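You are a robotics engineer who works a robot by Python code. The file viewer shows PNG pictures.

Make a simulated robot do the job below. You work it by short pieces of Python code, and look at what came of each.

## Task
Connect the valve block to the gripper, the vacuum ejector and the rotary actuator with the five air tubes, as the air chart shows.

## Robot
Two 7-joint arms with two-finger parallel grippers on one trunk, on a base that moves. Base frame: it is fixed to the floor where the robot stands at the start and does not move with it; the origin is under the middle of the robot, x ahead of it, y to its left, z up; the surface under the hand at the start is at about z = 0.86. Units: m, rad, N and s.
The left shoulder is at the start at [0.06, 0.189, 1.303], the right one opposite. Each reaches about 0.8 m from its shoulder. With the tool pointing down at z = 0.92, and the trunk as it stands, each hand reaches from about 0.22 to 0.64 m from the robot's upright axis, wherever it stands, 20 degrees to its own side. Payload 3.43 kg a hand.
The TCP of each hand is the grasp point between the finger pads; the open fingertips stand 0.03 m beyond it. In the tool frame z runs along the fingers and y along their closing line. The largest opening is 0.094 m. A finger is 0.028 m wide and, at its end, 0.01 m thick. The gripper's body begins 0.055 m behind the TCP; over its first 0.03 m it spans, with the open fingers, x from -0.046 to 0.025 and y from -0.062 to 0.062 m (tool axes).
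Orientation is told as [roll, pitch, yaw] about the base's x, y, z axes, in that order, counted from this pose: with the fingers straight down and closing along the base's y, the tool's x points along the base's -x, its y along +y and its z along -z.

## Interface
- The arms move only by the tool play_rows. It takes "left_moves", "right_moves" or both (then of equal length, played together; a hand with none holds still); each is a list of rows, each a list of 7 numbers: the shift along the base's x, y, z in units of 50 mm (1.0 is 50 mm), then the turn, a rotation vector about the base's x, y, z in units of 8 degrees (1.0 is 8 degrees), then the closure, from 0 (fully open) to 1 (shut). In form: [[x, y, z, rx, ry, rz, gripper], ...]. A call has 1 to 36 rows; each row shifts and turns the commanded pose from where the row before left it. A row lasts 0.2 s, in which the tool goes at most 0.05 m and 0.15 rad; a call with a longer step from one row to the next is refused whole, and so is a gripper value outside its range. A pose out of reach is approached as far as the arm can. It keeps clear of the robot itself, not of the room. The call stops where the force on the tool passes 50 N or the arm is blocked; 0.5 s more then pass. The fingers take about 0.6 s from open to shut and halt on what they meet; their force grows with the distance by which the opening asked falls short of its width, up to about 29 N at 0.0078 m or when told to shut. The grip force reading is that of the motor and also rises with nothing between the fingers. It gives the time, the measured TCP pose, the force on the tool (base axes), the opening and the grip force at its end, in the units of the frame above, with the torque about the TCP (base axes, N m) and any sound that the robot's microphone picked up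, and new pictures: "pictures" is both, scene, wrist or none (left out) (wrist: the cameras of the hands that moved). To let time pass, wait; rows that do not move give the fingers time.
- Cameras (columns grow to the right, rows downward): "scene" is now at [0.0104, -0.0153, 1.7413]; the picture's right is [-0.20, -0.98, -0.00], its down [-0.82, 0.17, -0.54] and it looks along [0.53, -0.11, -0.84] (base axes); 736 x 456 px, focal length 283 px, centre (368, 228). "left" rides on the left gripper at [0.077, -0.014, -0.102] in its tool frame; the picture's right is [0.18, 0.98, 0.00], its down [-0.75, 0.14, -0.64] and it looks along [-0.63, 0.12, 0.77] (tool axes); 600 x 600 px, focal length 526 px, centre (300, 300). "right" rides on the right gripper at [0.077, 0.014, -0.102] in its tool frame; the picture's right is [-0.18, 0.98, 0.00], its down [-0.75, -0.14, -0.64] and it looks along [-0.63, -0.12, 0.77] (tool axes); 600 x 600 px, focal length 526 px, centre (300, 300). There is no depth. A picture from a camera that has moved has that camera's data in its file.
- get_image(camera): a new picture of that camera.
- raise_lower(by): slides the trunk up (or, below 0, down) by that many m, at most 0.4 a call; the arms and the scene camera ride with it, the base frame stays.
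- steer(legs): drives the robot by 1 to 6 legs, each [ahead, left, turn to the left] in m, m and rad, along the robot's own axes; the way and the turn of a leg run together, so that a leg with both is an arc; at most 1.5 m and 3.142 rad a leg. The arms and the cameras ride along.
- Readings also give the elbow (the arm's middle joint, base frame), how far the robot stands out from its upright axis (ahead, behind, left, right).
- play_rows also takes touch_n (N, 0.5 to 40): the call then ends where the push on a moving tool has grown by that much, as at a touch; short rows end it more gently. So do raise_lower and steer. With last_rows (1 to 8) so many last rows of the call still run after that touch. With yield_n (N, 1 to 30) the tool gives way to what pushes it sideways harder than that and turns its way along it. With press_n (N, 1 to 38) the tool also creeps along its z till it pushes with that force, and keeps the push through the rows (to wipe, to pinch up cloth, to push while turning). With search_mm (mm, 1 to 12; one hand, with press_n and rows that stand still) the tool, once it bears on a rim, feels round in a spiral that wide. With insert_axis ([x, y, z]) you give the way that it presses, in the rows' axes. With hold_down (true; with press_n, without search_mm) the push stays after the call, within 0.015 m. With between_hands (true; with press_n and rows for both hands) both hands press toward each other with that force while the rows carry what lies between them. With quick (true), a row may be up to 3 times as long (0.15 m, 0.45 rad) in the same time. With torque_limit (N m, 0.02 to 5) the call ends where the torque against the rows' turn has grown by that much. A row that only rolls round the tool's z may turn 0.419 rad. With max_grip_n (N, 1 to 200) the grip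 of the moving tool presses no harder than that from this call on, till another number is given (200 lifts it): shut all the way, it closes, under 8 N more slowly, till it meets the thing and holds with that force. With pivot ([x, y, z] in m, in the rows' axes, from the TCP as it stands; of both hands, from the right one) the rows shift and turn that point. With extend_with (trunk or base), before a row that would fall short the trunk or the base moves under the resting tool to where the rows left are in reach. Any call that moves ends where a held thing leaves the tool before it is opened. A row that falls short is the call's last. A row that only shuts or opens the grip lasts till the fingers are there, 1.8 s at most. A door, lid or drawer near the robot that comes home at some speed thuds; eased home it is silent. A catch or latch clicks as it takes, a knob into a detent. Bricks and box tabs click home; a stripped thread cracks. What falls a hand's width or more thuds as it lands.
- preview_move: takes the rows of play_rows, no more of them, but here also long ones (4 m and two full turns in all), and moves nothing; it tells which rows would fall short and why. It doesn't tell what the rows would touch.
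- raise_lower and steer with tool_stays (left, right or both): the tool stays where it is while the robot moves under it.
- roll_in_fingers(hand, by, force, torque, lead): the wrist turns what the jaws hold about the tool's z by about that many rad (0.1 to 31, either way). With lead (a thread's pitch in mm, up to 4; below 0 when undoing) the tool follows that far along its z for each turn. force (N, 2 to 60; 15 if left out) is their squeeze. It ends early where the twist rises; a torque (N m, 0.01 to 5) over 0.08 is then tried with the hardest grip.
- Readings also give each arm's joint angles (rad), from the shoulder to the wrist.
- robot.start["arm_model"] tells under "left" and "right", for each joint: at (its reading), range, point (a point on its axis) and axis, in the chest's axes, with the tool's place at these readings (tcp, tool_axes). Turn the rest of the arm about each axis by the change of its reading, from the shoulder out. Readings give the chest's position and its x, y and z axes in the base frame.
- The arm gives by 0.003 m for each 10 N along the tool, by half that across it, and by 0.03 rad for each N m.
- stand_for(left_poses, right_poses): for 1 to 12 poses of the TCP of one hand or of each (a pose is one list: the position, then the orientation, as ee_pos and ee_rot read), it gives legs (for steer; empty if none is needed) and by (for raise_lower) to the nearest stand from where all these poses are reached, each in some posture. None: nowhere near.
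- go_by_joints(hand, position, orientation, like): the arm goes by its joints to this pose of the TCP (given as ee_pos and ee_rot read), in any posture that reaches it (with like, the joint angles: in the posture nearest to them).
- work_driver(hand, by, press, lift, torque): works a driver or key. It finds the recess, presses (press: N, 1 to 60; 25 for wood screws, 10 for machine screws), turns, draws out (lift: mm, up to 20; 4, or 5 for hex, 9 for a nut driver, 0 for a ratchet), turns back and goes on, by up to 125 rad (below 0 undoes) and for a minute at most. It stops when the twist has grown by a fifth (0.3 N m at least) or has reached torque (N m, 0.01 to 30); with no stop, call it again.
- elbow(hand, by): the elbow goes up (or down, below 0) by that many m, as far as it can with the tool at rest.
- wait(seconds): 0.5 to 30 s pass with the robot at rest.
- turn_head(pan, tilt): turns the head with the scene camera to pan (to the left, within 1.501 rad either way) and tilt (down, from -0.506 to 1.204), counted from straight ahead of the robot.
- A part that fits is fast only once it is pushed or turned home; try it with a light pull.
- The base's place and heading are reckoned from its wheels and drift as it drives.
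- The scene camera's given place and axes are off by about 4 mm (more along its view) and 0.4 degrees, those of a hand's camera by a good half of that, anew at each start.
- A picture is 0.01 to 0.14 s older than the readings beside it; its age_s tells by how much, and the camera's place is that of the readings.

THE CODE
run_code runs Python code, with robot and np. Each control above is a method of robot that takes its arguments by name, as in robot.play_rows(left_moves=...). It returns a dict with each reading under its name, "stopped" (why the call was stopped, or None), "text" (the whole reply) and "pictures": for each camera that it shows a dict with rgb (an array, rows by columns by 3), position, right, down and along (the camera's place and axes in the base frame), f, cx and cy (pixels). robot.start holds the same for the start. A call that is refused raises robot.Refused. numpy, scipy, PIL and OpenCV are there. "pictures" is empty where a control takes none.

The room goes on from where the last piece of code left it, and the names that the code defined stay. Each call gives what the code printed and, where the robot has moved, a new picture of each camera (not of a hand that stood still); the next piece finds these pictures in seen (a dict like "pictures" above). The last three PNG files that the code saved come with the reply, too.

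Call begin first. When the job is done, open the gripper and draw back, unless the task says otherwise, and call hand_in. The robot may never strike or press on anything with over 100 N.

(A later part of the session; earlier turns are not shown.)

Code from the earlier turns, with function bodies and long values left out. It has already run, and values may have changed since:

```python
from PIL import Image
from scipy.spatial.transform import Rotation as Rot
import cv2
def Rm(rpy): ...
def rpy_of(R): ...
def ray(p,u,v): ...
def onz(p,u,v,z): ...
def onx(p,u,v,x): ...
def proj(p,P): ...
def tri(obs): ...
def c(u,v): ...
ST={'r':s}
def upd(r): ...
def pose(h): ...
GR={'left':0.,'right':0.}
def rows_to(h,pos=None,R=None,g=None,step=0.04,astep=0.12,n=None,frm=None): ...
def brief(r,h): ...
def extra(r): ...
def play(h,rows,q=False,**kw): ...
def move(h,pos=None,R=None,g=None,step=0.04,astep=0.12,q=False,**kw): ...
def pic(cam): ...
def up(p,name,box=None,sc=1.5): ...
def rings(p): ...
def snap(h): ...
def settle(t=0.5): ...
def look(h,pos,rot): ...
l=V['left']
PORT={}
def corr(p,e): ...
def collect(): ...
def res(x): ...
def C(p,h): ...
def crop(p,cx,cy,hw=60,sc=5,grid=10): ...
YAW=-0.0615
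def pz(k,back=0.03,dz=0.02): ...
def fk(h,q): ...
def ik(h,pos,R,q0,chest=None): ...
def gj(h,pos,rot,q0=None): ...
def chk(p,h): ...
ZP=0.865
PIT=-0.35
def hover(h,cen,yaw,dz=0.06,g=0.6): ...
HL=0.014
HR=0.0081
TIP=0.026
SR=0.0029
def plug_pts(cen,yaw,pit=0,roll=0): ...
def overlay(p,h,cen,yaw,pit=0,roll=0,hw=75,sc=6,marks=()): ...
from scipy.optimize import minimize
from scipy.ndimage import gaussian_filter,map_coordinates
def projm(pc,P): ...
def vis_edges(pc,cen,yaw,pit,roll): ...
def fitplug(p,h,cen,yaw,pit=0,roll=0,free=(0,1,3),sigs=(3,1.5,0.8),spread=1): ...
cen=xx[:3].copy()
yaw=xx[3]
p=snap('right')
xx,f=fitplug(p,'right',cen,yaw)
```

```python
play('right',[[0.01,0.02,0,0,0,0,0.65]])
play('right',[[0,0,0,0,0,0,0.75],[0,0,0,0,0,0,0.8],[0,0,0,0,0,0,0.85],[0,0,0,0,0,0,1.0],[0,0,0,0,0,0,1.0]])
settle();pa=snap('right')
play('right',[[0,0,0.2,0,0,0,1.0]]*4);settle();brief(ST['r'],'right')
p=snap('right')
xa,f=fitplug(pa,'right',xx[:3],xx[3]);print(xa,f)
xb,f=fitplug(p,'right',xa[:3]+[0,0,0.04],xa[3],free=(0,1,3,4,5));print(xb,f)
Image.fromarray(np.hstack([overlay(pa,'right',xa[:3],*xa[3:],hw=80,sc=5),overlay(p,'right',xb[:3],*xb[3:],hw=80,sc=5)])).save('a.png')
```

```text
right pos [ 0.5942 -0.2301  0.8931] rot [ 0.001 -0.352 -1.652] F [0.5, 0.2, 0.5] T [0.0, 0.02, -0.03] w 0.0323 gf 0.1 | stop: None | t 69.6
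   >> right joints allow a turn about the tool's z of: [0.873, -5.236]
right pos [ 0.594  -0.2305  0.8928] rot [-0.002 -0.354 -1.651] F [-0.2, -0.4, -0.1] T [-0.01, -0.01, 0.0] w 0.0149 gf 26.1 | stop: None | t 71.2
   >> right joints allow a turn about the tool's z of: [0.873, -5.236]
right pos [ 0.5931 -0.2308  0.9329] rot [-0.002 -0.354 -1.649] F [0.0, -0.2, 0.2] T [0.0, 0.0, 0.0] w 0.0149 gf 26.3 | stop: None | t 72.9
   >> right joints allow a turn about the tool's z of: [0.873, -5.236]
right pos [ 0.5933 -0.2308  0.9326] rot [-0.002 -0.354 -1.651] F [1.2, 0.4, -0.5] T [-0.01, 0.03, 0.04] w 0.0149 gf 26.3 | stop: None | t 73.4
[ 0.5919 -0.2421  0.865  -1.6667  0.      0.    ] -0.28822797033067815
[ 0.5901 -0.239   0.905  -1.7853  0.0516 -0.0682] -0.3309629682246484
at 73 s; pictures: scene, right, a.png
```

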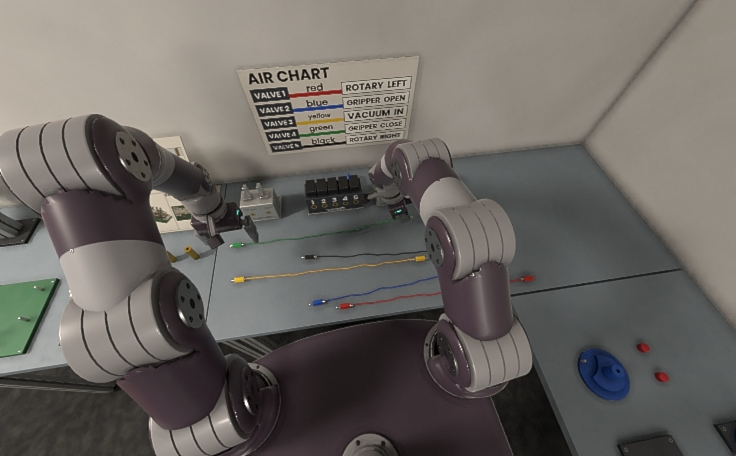

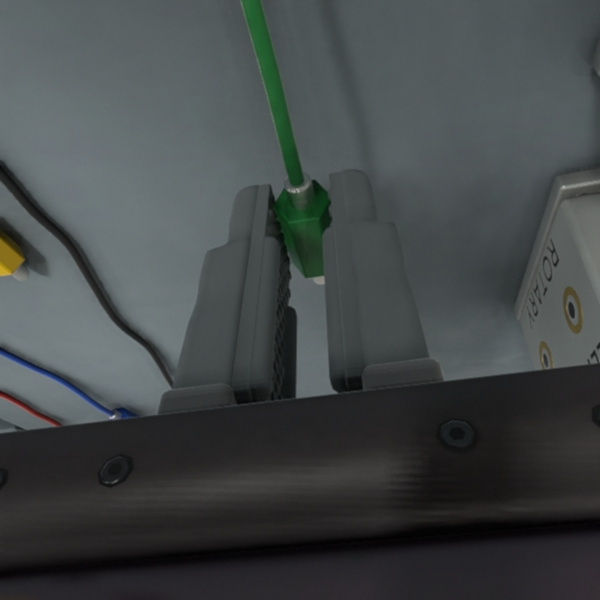

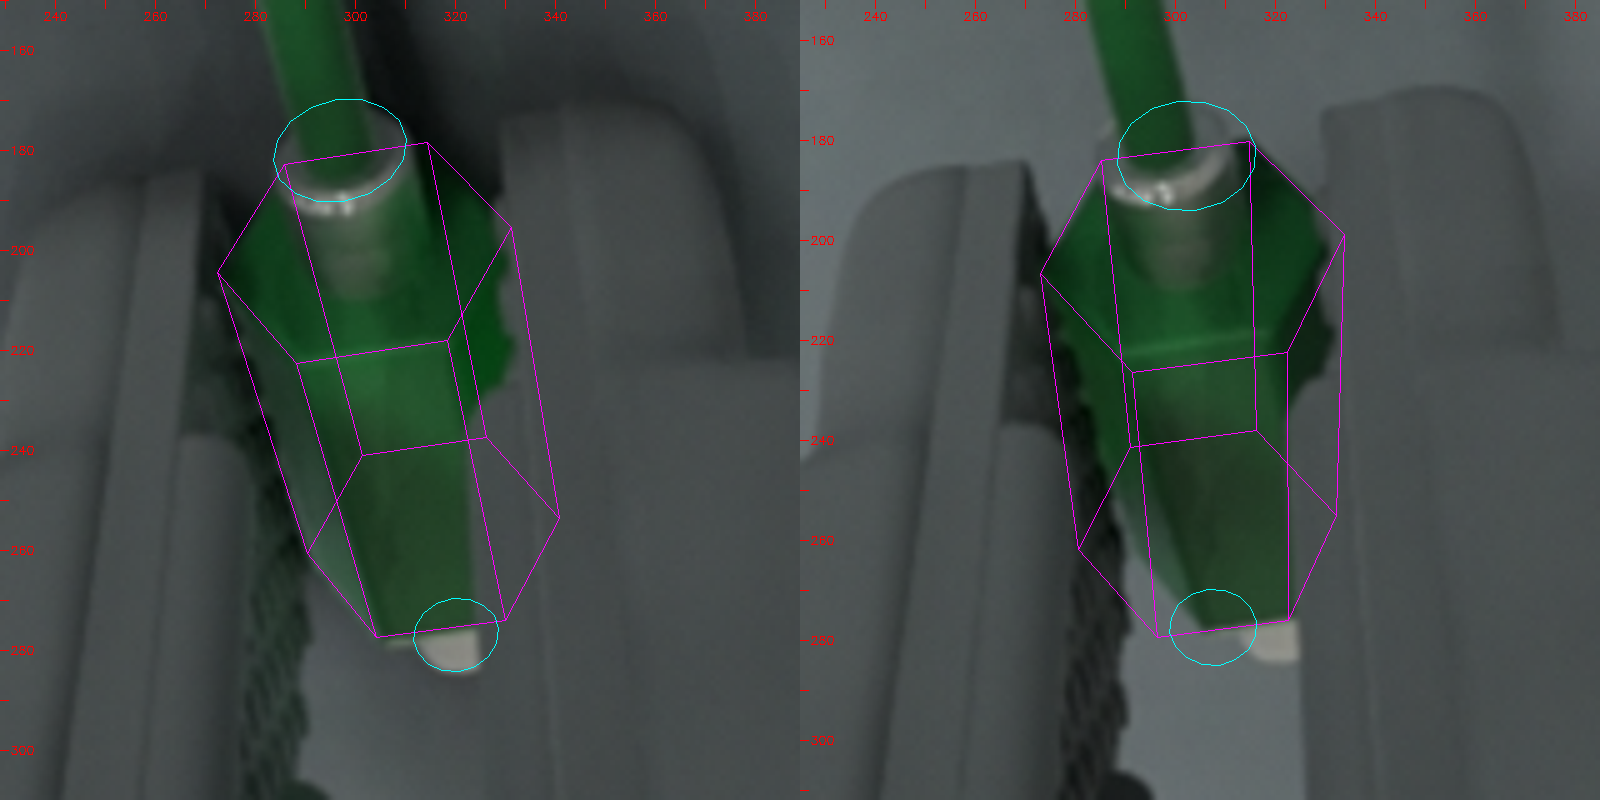

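```python
def camM(pc): return np.array([pc['right'],pc['down'],pc['along']]).T
HOLD={}
def sethold(h,p,cen,yaw):
    pc=C(p,h);M=camM(pc);d=np.array([np.cos(yaw),np.sin(yaw),0])
    HOLD[h]=dict(tipc=M.T@(cen+TIP*d-pc['position']),axc=M.T@d,tipt=p['R'].T@(cen+TIP*d-p['tcp']),axt=p['R'].T@d,ref=p)
    print(HOLD[h]['tipt'],HOLD[h]['axt'])
sethold('right',pa,xa[:3],-1.652)
NRM=np.array([np.cos(YAW),np.sin(YAW),0]);LAT=np.array([-np.sin(YAW),np.cos(YAW),0])
RI=Rm([0,PIT,YAW])
def front(h,k,gap,dz=0,**kw):
    return move(h,PORT[k]-gap*NRM+[0,0,dz]-RI@HOLD[h]['tipt'],RI,**kw)
move('right',[0.59,-0.16,0.96],[0,PIT,-0.8],step=0.02,astep=0.08)
front('right','V4',0.03,0.01,step=0.02,astep=0.08);settle()
p=snap('right');chk(p,'right');print(ST['r']['right_joint angles'])
```

```text
[-0.0257 -0.0011  0.0391] [-0.938  -0.0003  0.3467]
right pos [ 0.5923 -0.1576  0.9617] rot [-0.003 -0.345 -0.795] F [0.1, -0.5, -0.1] T [-0.02, 0.02, -0.04] w 0.0149 gf 26.0 | stop: None | t 76.0
   >> right joints allow a turn about the tool's z of: [1.571, -4.887]
right pos [ 0.6267 -0.0568  0.9388] rot [ 0.006 -0.349 -0.063] F [0.0, -0.3, 0.2] T [0.03, 0.04, -0.04] w 0.0149 gf 26.0 | stop: None | t 78.6
   >> right joints allow a turn about the tool's z of: [2.269, -4.363]
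   V2 px [-4.   5.2] seen-model mm [ 0.1  2.  -2. ]
[-0.312, 0.81, 0.527, 1.312, -0.641, 0.202, 0.986]
at 79 s; pictures: scene, right
```

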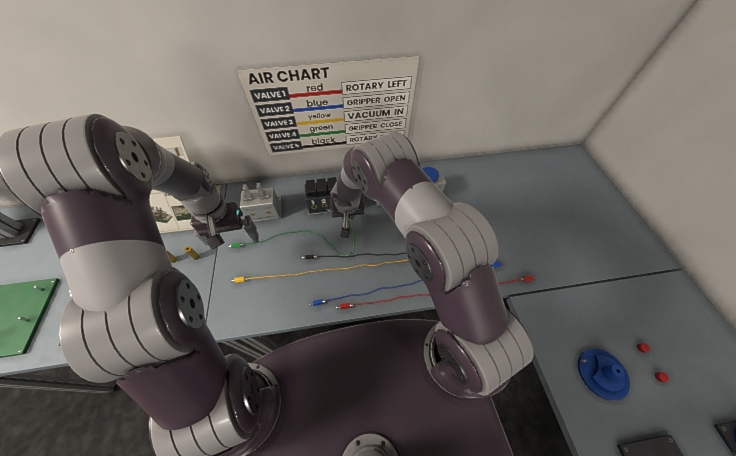

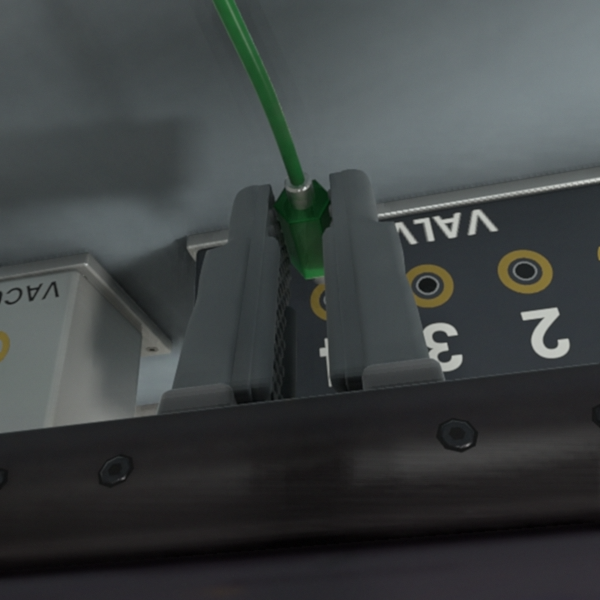

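```python
def prev(h,pos,rot): print(robot.preview_move(**{h+'_moves':[[float(x) for x in row] for row in rows_to(h,pos,rot)]})['text'])
front('right','V4',0.01,0.0,step=0.01)
prev('left',[0.6,0.09,0.98],[0,-0.6,-0.9])
```

```text
right pos [ 0.6462 -0.0569  0.9336] rot [ 0.006 -0.349 -0.063] F [-0.3, 0.1, -0.4] T [0.01, -0.02, -0.02] w 0.0149 gf 26.0 | stop: None | t 80.2
   >> right joints allow a turn about the tool's z of: [2.269, -4.014]
every row is in reach
at 80 s; pictures: scene, right
```

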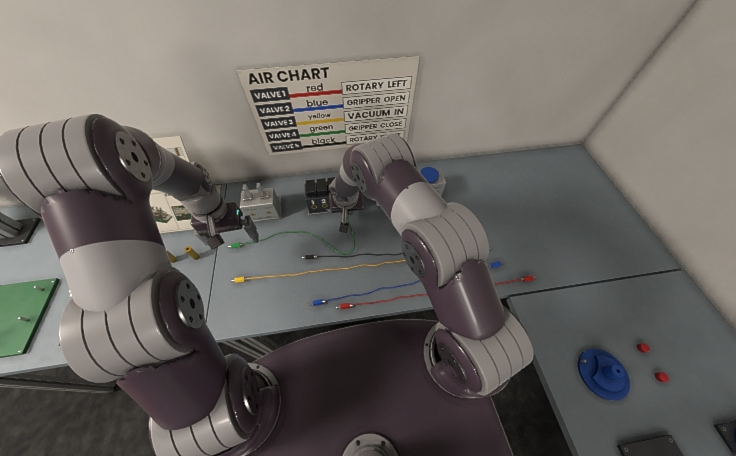

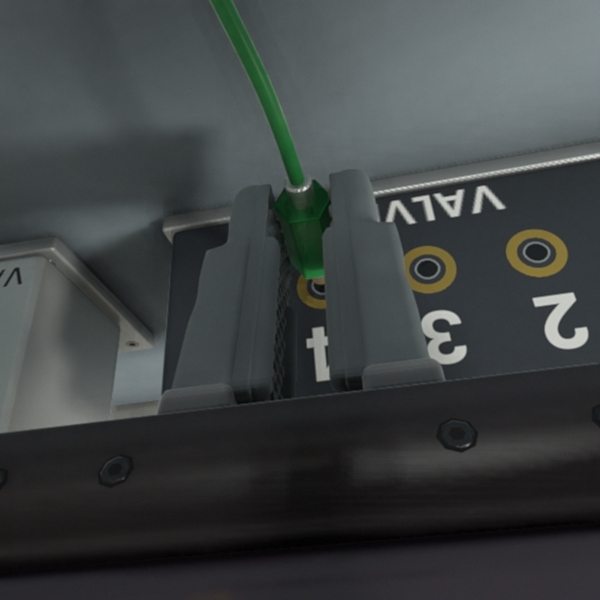

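```python
move('left',[0.6,0.09,0.98],[0,-0.6,-0.9]);settle()
pl=snap('left');pr=snap('right');chk(pl,'left');chk(pr,'right')
def tipw(h,p):
    pc=C(p,h);return pc['position']+camM(pc)@HOLD[h]['tipc'],camM(pc)@HOLD[h]['axc']
t,ax=tipw('right',pr);print(t,ax,PORT['V4'],pr['tcp'])
Image.fromarray(overlay(pl,'left',t-TIP*ax,np.arctan2(ax[1],ax[0]),-np.arcsin(ax[2]),hw=75,sc=6,marks=[PORT['V4'],PORT['V3'],PORT['V5']])).save('a.png')
```

```text
left pos [0.6022 0.0895 0.982 ] rot [ 0.002 -0.594 -0.9  ] F [-0.8, -0.3, 0.3] T [0.01, -0.02, 0.0] w 0.0938 gf 0.0 | stop: None | t 82.5
   >> left joints allow a turn about the tool's z of: [1.396, -5.585]
   V4 px [0.8 3.5] seen-model mm [-0.1 -1.2 -2.6]
   V3 px [0.9 3.5] seen-model mm [-0.1 -1.  -2.4]
   V2 px [0.4 4.1] seen-model mm [-0.  -0.5 -2.4]
   V1 px [-0.6  5. ] seen-model mm [ 0.   0.1 -2.6]
   V2 px [-8.2  4.2] seen-model mm [ 0.2  3.  -1.2]
[ 0.685  -0.0589  0.9048] [ 0.9979 -0.0635 -0.0081] [ 0.696  -0.0608  0.9037] [ 0.6462 -0.0572  0.9333]
at 83 s; pictures: scene, left, a.png
```

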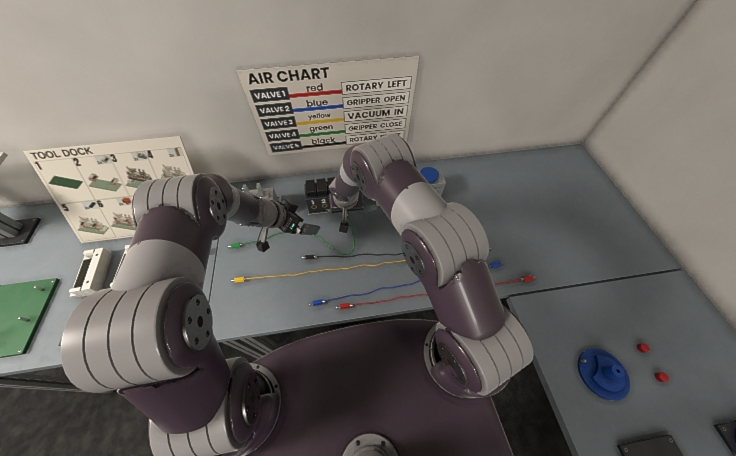

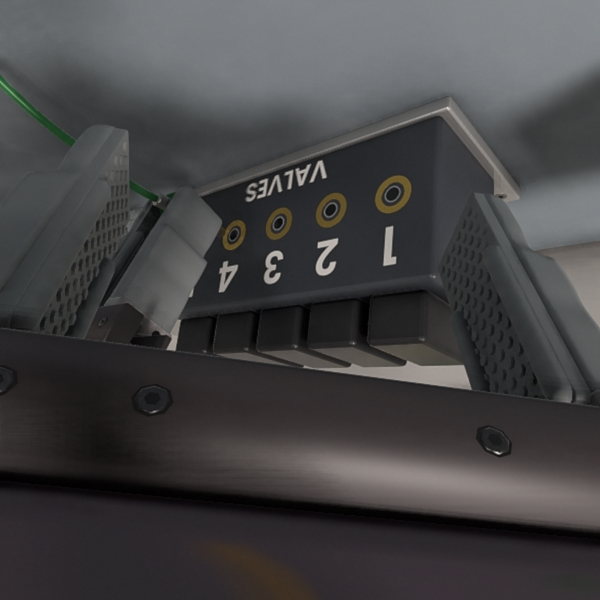

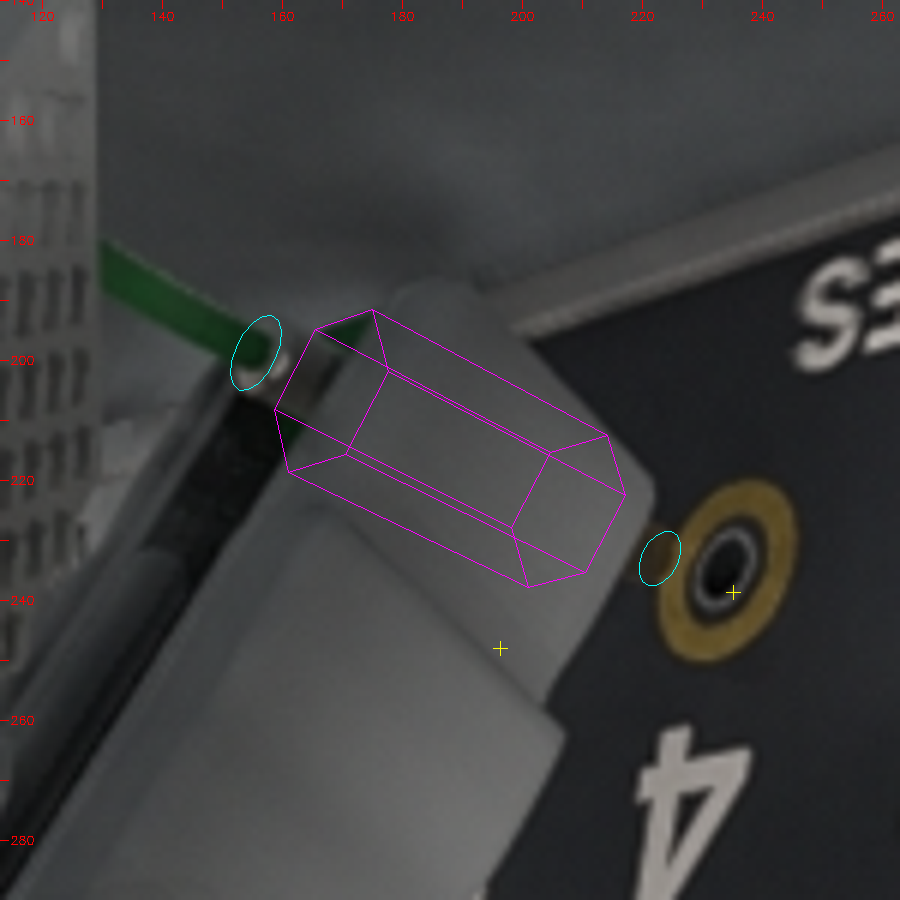

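```python
UP=np.array([0,0,1.])
def yel(p):
    rgb=p['rgb'].astype(float);return ((rgb[...,0]+rgb[...,1])/2-rgb[...,2])/(rgb.mean(2)+40)
def radial(p,h,P):
    pc=C(p,h);Y=yel(p);a=np.linspace(0,2*np.pi,60);out=[]
    for rr in np.arange(0,0.0125,0.00025):
        uv=projm(pc,P+rr*(np.cos(a)[:,None]*LAT+np.sin(a)[:,None]*UP));co=[uv[:,1]-.5,uv[:,0]-.5]
        out.append((rr*1000,map_coordinates(Y,co,order=1).mean(),map_coordinates(p['rgb'].mean(2),co,order=1).mean()))
    return np.array(out)
o=chk(pr,'right');print(np.round(radial(pr,'right',o['V2']),2).T)
o=chk(l[8],'left');print(np.round(radial(l[8],'left',o['GC']),2).T)
```

```text
V2 px [-8.2  4.2] seen-model mm [ 0.2  3.  -1.2]
[[  0.     0.25   0.5    0.75   1.     1.25   1.5    1.75   2.     2.25   2.5    2.75   3.     3.25   3.5    3.75   4.     4.25   4.5    4.75   5.     5.25
    5.5    5.75   6.     6.25   6.5    6.75   7.     7.25   7.5    7.75   8.     8.25   8.5    8.75   9.     9.25   9.5    9.75  10.    10.25  10.5   10.75
   11.    11.25  11.5   11.75  12.    12.25]
 [ -0.04  -0.04  -0.03  -0.03  -0.03  -0.03  -0.03  -0.03  -0.03  -0.03  -0.03  -0.03  -0.03  -0.02  -0.02  -0.02  -0.02  -0.03  -0.04  -0.05  -0.05  -0.04
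    0.01   0.09   0.19   0.28   0.36   0.41   0.45   0.47   0.48   0.48   0.48   0.48   0.48   0.47   0.45   0.41   0.35   0.27   0.18   0.08   0.    -0.04
   -0.06  -0.07  -0.07  -0.07  -0.07  -0.07]
 [ 34.85  34.86  34.77  34.77  34.94  35.08  35.07  35.02  34.93  34.63  34.5   36.7   44.82  61.25  83.77 102.58 108.5   98.26  81.94  66.84  59.05  55.77
   54.94  58.09  68.8   84.99  98.46 104.29 105.05 104.31 103.77 103.56 103.56 103.42 103.44 104.11 105.19 104.75  98.45  83.98  68.16  58.13  55.27  55.37
   55.79  55.98  55.95  55.94  55.89  55.87]]
   GO px [ 0.7 -0.2] seen-model mm [-0.  -0.4  0.2]
   GC px [ 0.8 -0. ] seen-model mm [-0.  -0.4  0.1]
[[  0.     0.25   0.5    0.75   1.     1.25   1.5    1.75   2.     2.25   2.5    2.75   3.     3.25   3.5    3.75   4.     4.25   4.5    4.75   5.     5.25
    5.5    5.75   6.     6.25   6.5    6.75   7.     7.25   7.5    7.75   8.     8.25   8.5    8.75   9.     9.25   9.5    9.75  10.    10.25  10.5   10.75
   11.    11.25  11.5   11.75  12.    12.25]
 [  0.01   0.     0.     0.     0.01   0.01   0.01   0.01   0.01   0.01   0.01   0.01   0.01   0.01   0.01   0.01   0.01   0.01   0.01   0.02   0.02   0.03
    0.05   0.09   0.14   0.22   0.29   0.37   0.42   0.45   0.48   0.48   0.49   0.48   0.46   0.43   0.38   0.32   0.24   0.17   0.11   0.07   0.04   0.03
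    0.02   0.02   0.02   0.02   0.02   0.02]
 [ 24.86  24.89  24.88  24.83  24.69  24.47  24.46  24.4   24.13  23.54  23.41  25.15  32.54  48.8   69.69  90.21 104.86 111.2  113.61 114.84 115.43 115.49
  115.09 113.65 109.67 102.73  96.27  92.34  90.45  89.94  89.76  89.64  89.63  89.78  89.99  90.45  91.73  94.71 100.16 107.08 112.27 114.74 115.48 115.53
  115.41 115.39 115.42 115.37 115.33 115.36]]
at 83 s; pictures: none, as the robot has not moved
```

```python
GRP={'V':['V1','V2','V3','V4','V5'],'G':['GO','GC'],'R':['RL','RR']}
def group(k): return ['VA'] if k=='VA' else GRP[k[0]]
# regularise the valve row
vm=np.mean([PORT['V%d'%i] for i in range(1,6)],axis=0)
for i in range(1,6): PORT['V%d'%i]=vm+LAT*(3-i)*0.03585
def fitring(p,h,keys,fixx=None):
    pc=C(p,h);Y=yel(p);a=np.linspace(0,2*np.pi,72,endpoint=False);D=np.cos(a)[:,None]*LAT+np.sin(a)[:,None]*UP
    B=np.array([NRM,LAT,UP]).T
    def sc(z,Yi,w):
        t=0
        for k in keys:
            P=PORT[k]+B@z*0.001;v=[]
            for rr in (0.0062-w,0.0062+w,0.00975-w,0.00975+w):
                uv=projm(pc,P+rr*D);v.append(map_coordinates(Yi,[uv[:,1]-.5,uv[:,0]-.5],order=1))
            t+=np.sum(np.clip(v[1]-v[0],0,None)**2+np.clip(v[2]-v[3],0,None)**2)
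        return -t
    Y1=gaussian_filter(Y,1.0)
    z=min(([0 if fixx is None else fixx,i,j] for i in np.arange(-6,6.1,1) for j in np.arange(-6,6.1,1)),key=lambda z:sc(np.array(z),Y1,0.0013));z=np.array(z,float)
    ray_=B.T@(PORT[keys[len(keys)//2]]-pc['position']);ray_/=ray_[0]
    if fixx is None:
        so=minimize(lambda u:sc(z+u[0]*ray_+[0,u[1],u[2]],Y,0.0007),np.zeros(3),method='Nelder-Mead',options=dict(initial_simplex=np.vstack([np.zeros(3),np.diag([2,.5,.5])]),xatol=0.02,fatol=1e-5));u=so.x
        z=z+u[0]*ray_+[0,u[1],u[2]]
    else:
        so=minimize(lambda u:sc(z+[0,u[0],u[1]],Y,0.0007),np.zeros(2),method='Nelder-Mead',options=dict(initial_simplex=np.vstack([np.zeros(2),np.diag([.5,.5])]),xatol=0.02,fatol=1e-5));z=z+[0,*so.x]
    return z,B@z*0.001,-so.fun
def offs(h,p,k,fixx=None):
    z,dl,f=fitring(p,h,group(k),fixx);t,ax=tipw(h,p);e=PORT[k]+dl-t
    e=np.array([e@NRM,e@LAT,e[2]]);print('  ring shift',np.round(z,1),'score',round(f,1),'| hole-tip (n,lat,z) mm',np.round(e*1000,1),'axis lat,z',round(ax@LAT,3),round(ax[2],3));return e,dl
print(fitring(pl,'left',group('V4')))
offs('right',p,'V4');offs('right',pr,'V4');offs('right',pr,'V4',0)
```

```text
(array([-2.9844,  1.5772, -0.9439]), array([-0.0029,  0.0018, -0.0009]), np.float64(38.985806592489375))
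  ring shift [-4.2  0.7  0. ] score 47.1 | hole-tip (n,lat,z) mm [28.7  2.  -7.2] axis lat,z -0.003 -0.008
  ring shift [-3.7  1.8  0.6] score 56.1 | hole-tip (n,lat,z) mm [ 7.3  0.5 -0.8] axis lat,z -0.002 -0.008
  ring shift [ 0.   3.  -1.6] score 41.4 | hole-tip (n,lat,z) mm [11.   1.7 -3. ] axis lat,z -0.002 -0.008
at 83 s; pictures: none, as the robot has not moved
```

```python
def rel(h,n=0,lat=0,z=0,rows=1,g=None,**kw):
    d=(n*NRM+lat*LAT+z*UP)/0.05/rows
    return play(h,[[*d,0,0,0,GR[h] if g is None else g]]*rows,**kw)
rel('right',0.003,0.0005,-0.001,rows=2);settle()
pr=snap('right');offs('right',pr,'V4');print(pr['tcp'])
rel('right',0.016,rows=16,touch_n=4);settle();brief(ST['r'],'right')
pr=snap('right');offs('right',pr,'V4');pl=snap('left')
Image.fromarray(np.hstack([crop(pr,315,270,60,6),crop(pl,215,230,60,6)])).save('a.png')
```

```text
right pos [ 0.6518 -0.0566  0.9319] rot [ 0.007 -0.348 -0.064] F [0.0, 0.2, -0.2] T [0.0, 0.02, -0.04] w 0.0149 gf 26.3 | stop: None | t 83.6
   >> right joints allow a turn about the tool's z of: [2.269, -4.014]
  ring shift [-3.1 -0.4  0.9] score 56.8 | hole-tip (n,lat,z) mm [3.4 0.1 0.1] axis lat,z -0.004 -0.008
[ 0.6516 -0.0569  0.9321]
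right pos [ 0.6613 -0.0578  0.9313] rot [ 0.002 -0.342 -0.063] F [-1.5, -2.0, -0.3] T [-0.05, 0.03, -0.06] w 0.0149 gf 26.5 | stop: stopped in row 11 (right hand): the force on the tool changed by as much as was asked; the commanded pose now lies on the row's line, as far along as the tool got | t 87.0
   >> right joints allow a turn about the tool's z of: [2.269, -3.84]
   >> stopped in row 11 (right hand): the force on the tool changed by as much as was asked; the commanded pose now lies on the row's line, as far along as the tool got
right pos [ 0.6612 -0.0577  0.9312] rot [-0.003 -0.347 -0.063] F [-0.9, -1.3, -1.7] T [-0.05, 0.08, -0.07] w 0.0149 gf 26.1 | stop: None | t 87.5
  ring shift [-3.7  0.5  0.4] score 64.8 | hole-tip (n,lat,z) mm [-4.7  0.5  1.1] axis lat,z -0.006 -0.009
at 87 s; pictures: scene, right, a.png
```

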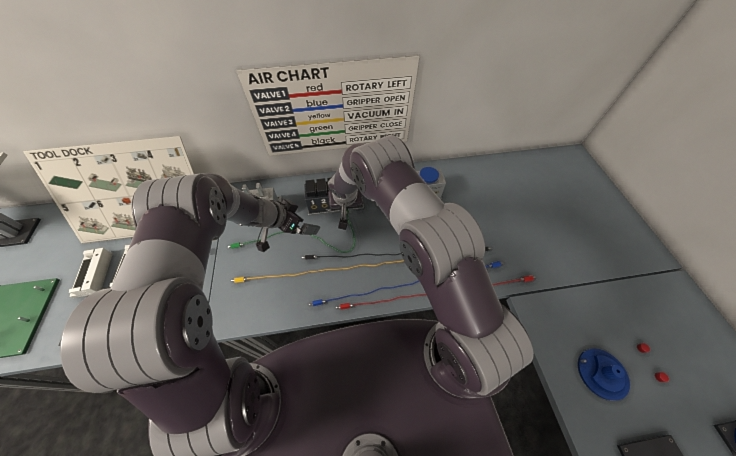

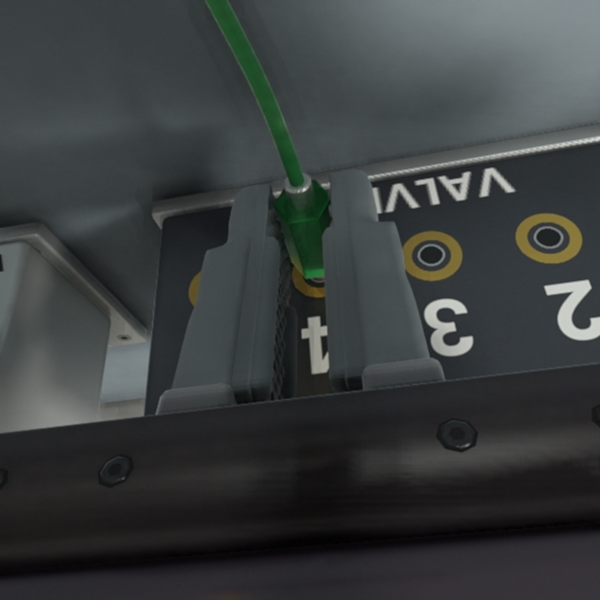

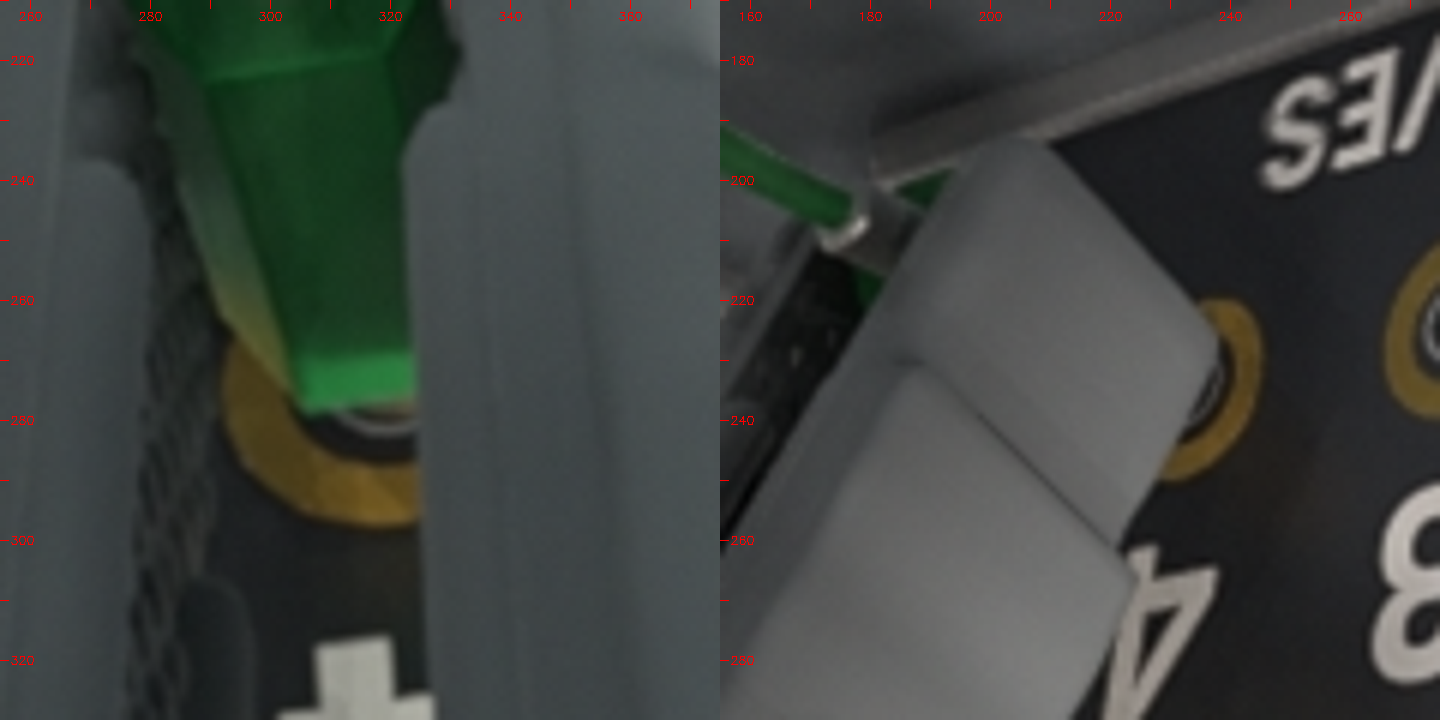

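```python
def sounds(r): return [l for l in r['text'].split('\n') if any(w in l.lower() for w in ('sound','click','heard','microphone','thud'))]
for i in range(6):
    r=rel('right',0.002,rows=3,q=True,touch_n=15);sn=sounds(r);r2=settle()
    print(i,np.array(r2['right_ee_pos']),r2['right_force'],r2['right_torque'],r['stopped'],sn,sounds(r2))
    e,_=offs('right',snap('right'),'V4')
    if -np.dot(r2['right_force'],NRM)>15 or sn or sounds(r2): break
pr=snap('right');pl=snap('left')
Image.fromarray(np.hstack([crop(pr,315,240,80,5),crop(pl,215,230,80,5)])).save('a.png')
```

```text
0 [ 0.6616 -0.0577  0.9312] [-4.8, -0.5, -0.5] [-0.03, 0.15, -0.04] None [] []
  ring shift [-3.8  0.5  0.2] score 65.1 | hole-tip (n,lat,z) mm [-5.   0.5  1.1] axis lat,z -0.007 -0.01
1 [ 0.6621 -0.0577  0.9309] [-4.4, 0.1, -2.1] [-0.02, 0.23, -0.01] None [] []
  ring shift [-2.5  1.   1.1] score 66.8 | hole-tip (n,lat,z) mm [-6.7  0.5  1.1] axis lat,z -0.005 -0.013
2 [ 0.6635 -0.0584  0.932 ] [-7.5, 0.4, -1.7] [0.01, 0.23, 0.0] None [] []
  ring shift [-3.1 -0.3  0.5] score 68.4 | hole-tip (n,lat,z) mm [-7.4  0.6  1.1] axis lat,z -0.004 -0.014
3 [ 0.6625 -0.0575  0.9322] [-9.6, 2.1, -1.2] [0.02, 0.29, 0.03] None [] []
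  ring shift [-3.3  0.3  0.8] score 67.0 | hole-tip (n,lat,z) mm [-8.   0.6  1.1] axis lat,z -0.005 -0.016
4 [ 0.665  -0.0575  0.9313] [-13.8, -0.3, 2.3] [0.03, 0.25, -0.02] None [] []
  ring shift [-2.9 -0.  -0.8] score 68.9 | hole-tip (n,lat,z) mm [-9.1  0.6  1.1] axis lat,z -0.006 -0.019
5 [ 0.6677 -0.0583  0.9322] [-10.4, -0.1, -1.1] [-0.03, 0.29, -0.04] None ['heard: snap'] []
  ring shift [-3.3  0.1  0.6] score 67.9 | hole-tip (n,lat,z) mm [-12.8   0.6   1.1] axis lat,z -0.007 -0.017
at 96 s; pictures: scene, right, a.png
```

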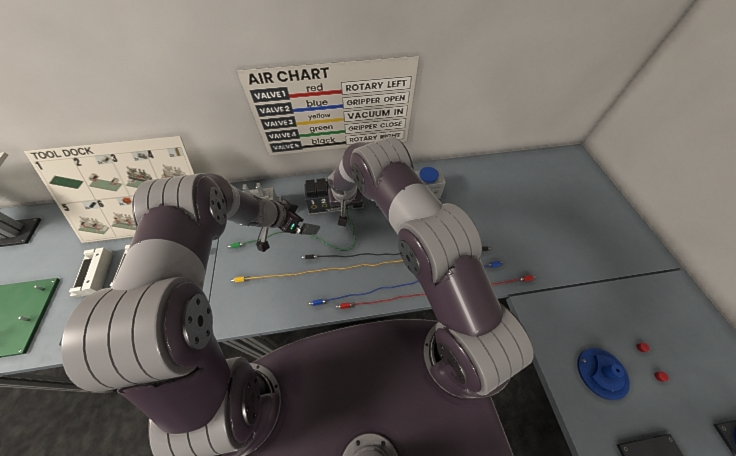

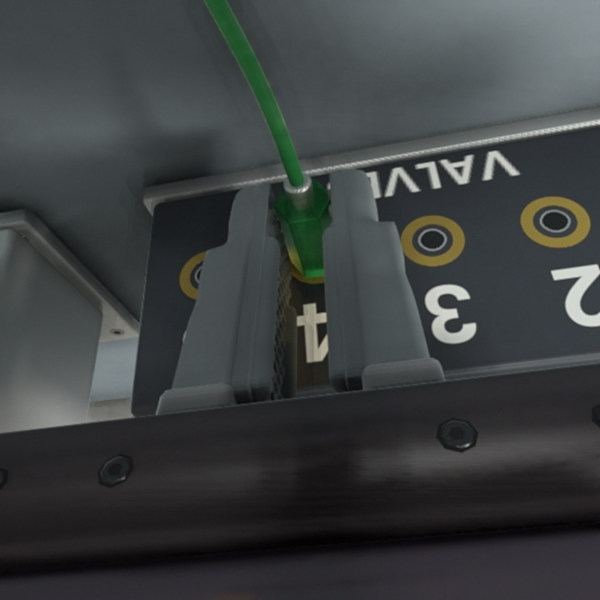

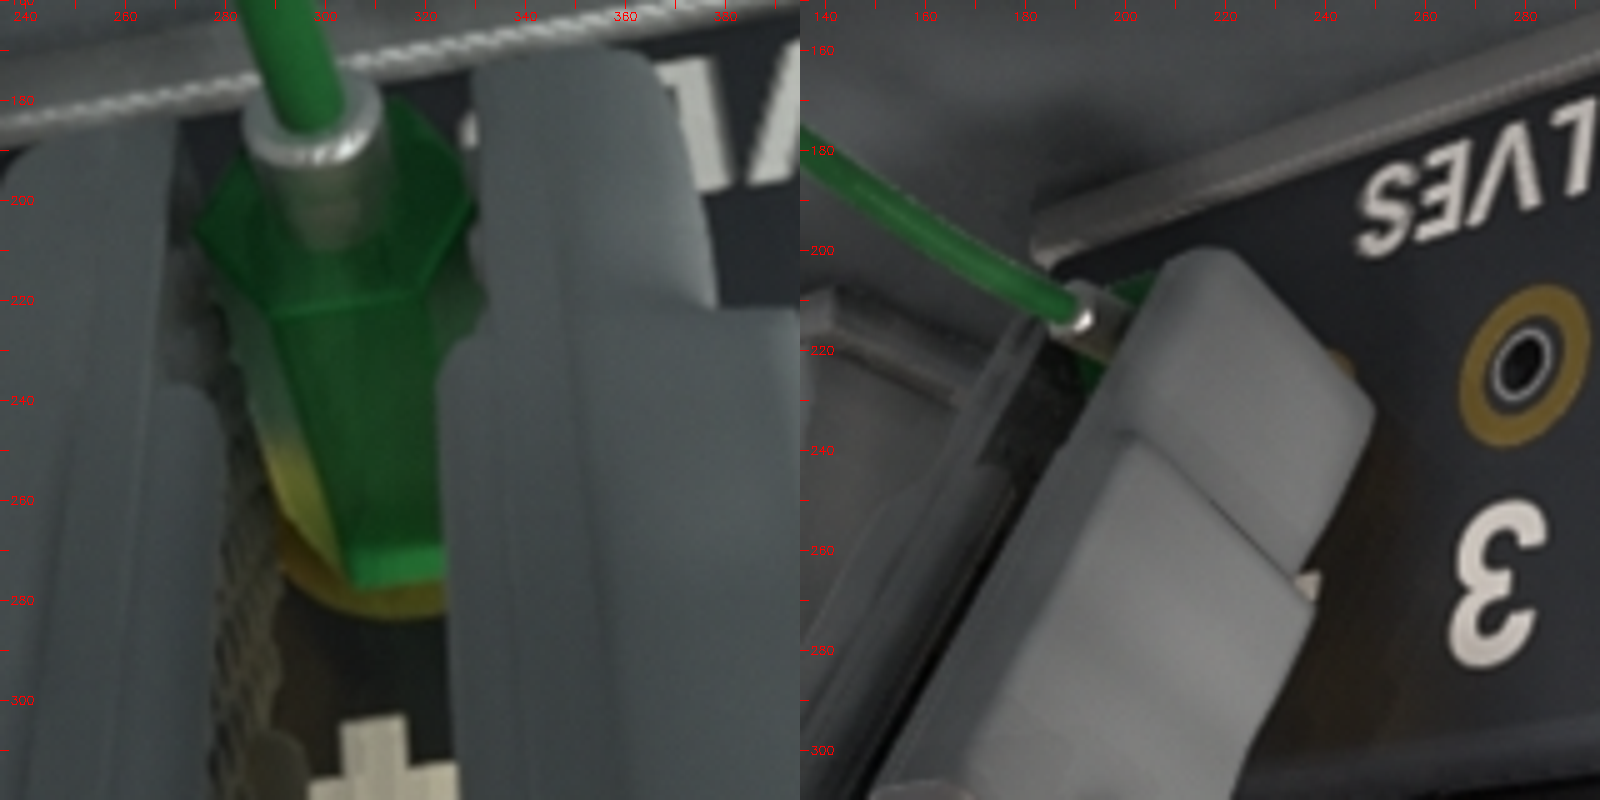

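```python
def Fn(h): return float(np.dot(ST['r'][h+'_force'],NRM))
def pulltest(h,k,target=4):
    for i in range(10):
        r=rel(h,-0.0015,rows=2,q=True);r2=settle()
        print(i,np.array(r2[h+'_ee_pos']),r2[h+'_force'],sounds(r),sounds(r2))
        if Fn(h)>target: break
    return offs(h,snap(h),k)
pulltest('right','V4')
```

```text
0 [ 0.6675 -0.0584  0.932 ] [-7.1, -0.4, -0.7] [] []
1 [ 0.6675 -0.0584  0.9319] [-2.3, -0.9, -3.0] [] []
2 [ 0.6674 -0.0583  0.9318] [2.7, -2.4, -3.2] [] []
3 [ 0.6673 -0.0583  0.9317] [1.3, -1.4, -1.7] [] []
4 [ 0.6673 -0.0584  0.9317] [4.3, -1.7, -4.5] [] []
  ring shift [-4.2  0.4  0.9] score 71.1 | hole-tip (n,lat,z) mm [-12.9   0.6   1. ] axis lat,z -0.005 -0.002
at 101 s; pictures: scene
```

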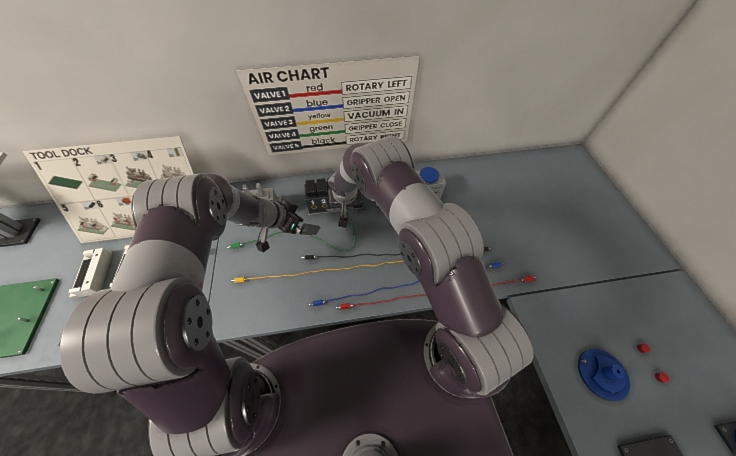

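```python
def release(h,g=0.76):
    rel(h,0.0015,0,0.0005,rows=1,q=True)
    play(h,[[0,0,0,0,0,0,g]]*2)
    r=rel(h,-0.012,0,0.03,rows=4,q=True); print(r['stopped'],sounds(r))
    r=rel(h,-0.03,0,0.03,rows=3); return r
release('right');settle()
pl=snap('left');pr=snap('right');Image.fromarray(crop(pl,215,230,80,5)).save('a.png')
```

```text
right pos [ 0.6676 -0.0561  0.9317] rot [ 0.    -0.351 -0.065] F [-0.8, 0.5, 0.4] T [0.02, -0.01, 0.02] w 0.0229 gf 0.0 | stop: None | t 102.9
   >> right joints allow a turn about the tool's z of: [2.443, -3.84]
None []
right pos [ 0.6246 -0.0553  0.9914] rot [ 0.    -0.351 -0.065] F [0.4, -0.3, 0.0] T [-0.02, 0.01, -0.01] w 0.0229 gf 0.0 | stop: None | t 105.2
   >> right joints allow a turn about the tool's z of: [2.269, -4.014]
at 106 s; pictures: scene, right, a.png
```

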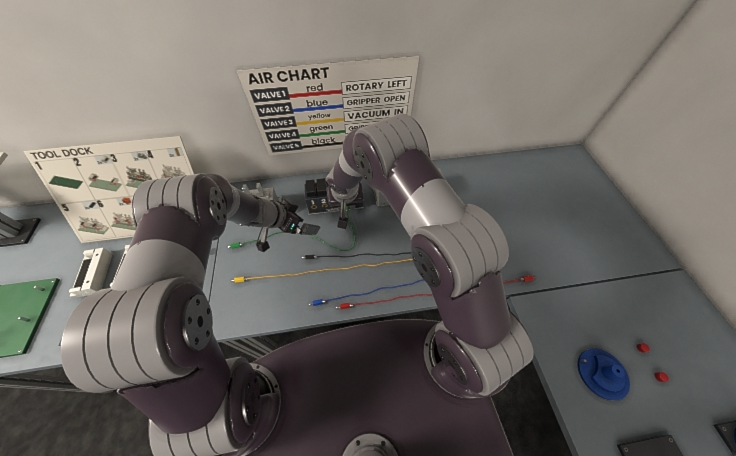

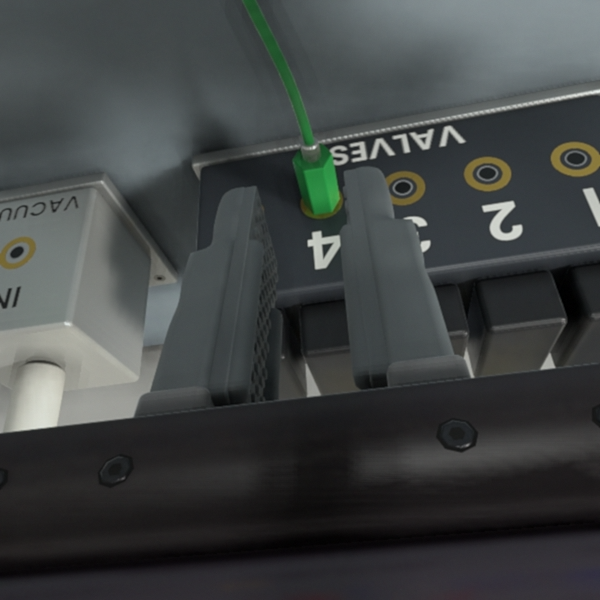

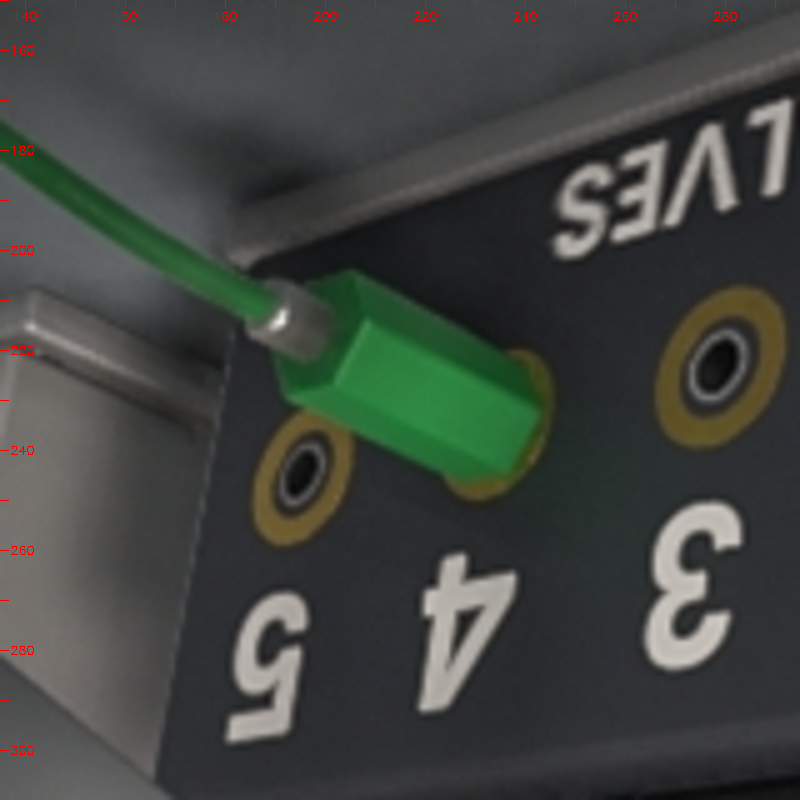

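```python
for k in GRP['V']: PORT[k]=PORT[k]-0.0033*NRM+0.0003*LAT+[0,0,0.0005]
move('right',[0.5,-0.36,1.06],[0,0,0],g=0)
move('left',[0.5,0.06,1.05],[0,0,0.3]);settle()
pl=snap('left');print(ST['r']['left_joint angles'])
```

```text
right pos [ 0.4989 -0.3601  1.0609] rot [0.004 0.    0.008] F [-0.4, 0.0, -0.1] T [0.02, -0.01, 0.0] w 0.0935 gf 0.0 | stop: None | t 108.0
   >> right joints allow a turn about the tool's z of: [3.316, -2.443]
left pos [0.4986 0.0611 1.0503] rot [ 0.    -0.001  0.298] F [-0.5, -1.0, -0.2] T [0.02, -0.02, -0.01] w 0.0938 gf 0.1 | stop: None | t 111.0
   >> left joints allow a turn about the tool's z of: [3.665, -2.269]
[-0.34, 0.73, -0.171, 2.084, 0.0, 0.497, 0.641]
at 111 s; pictures: scene, right, left
```

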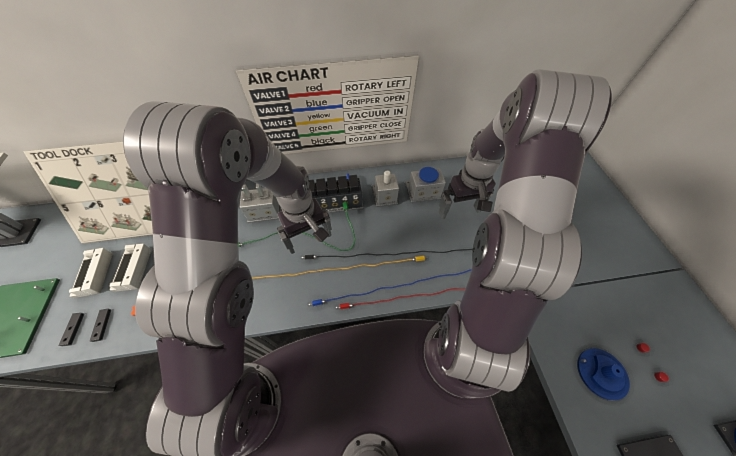

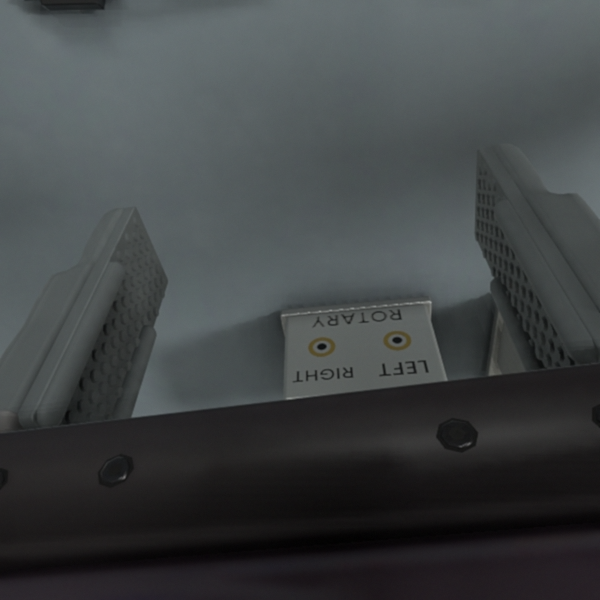

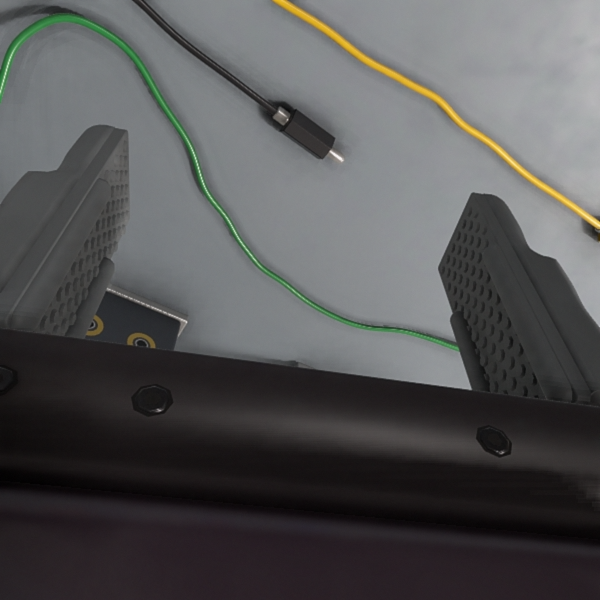

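```python
def guess(h,p,tipuv,rearuv):
    pc=C(p,h);t=onz(pc,*tipuv,ZP);r=onz(pc,*rearuv,ZP);d=(t-r)/np.linalg.norm(t-r);print('len',np.linalg.norm(t-r))
    return (t+r)/2-0.002*d,np.arctan2(d[1],d[0])
def aim(h,cen,yaw):
    hover(h,cen,yaw,dz=0.09);hover(h,cen,yaw,dz=0.03);settle();p=snap(h)
    x,f=fitplug(p,h,cen,yaw);print('guess',cen,yaw,'fit',x,f,ST['r'][h+'_joint angles'])
    Image.fromarray(overlay(p,h,x[:3],*x[3:],hw=80,sc=5)).save('a.png');return x
cen,yaw=guess('left',pl,(343,160),(274,111));print(cen,yaw)
prev('left',[cen[0],cen[1],0.98],[0,PIT,yaw])
xx=aim('left',cen,yaw)
```

```text
len 0.04868909766682934
[0.535  0.0826 0.865 ] 1.4361353116757656
every row is in reach
left pos [0.535  0.0702 0.98  ] rot [-0.002 -0.348  1.443] F [0.1, 0.0, -0.1] T [-0.01, 0.01, -0.01] w 0.0376 gf 0.0 | stop: None | t 114.0
   >> left joints allow a turn about the tool's z of: [5.236, -0.524]
left pos [0.5347 0.0707 0.9229] rot [ 0.002 -0.349  1.435] F [0.3, -0.5, 0.0] T [0.0, -0.04, -0.02] w 0.0376 gf 0.0 | stop: None | t 114.9
   >> left joints allow a turn about the tool's z of: [5.411, -0.524]
guess [0.535  0.0826 0.865 ] 1.4361353116757656 fit [0.5385 0.0852 0.865  1.4206 0.     0.    ] -0.5989970274968466 [-0.449, 1.117, -0.045, 1.716, -0.651, 0.564, 2.473]
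at 115 s; pictures: scene, left, a.png
```

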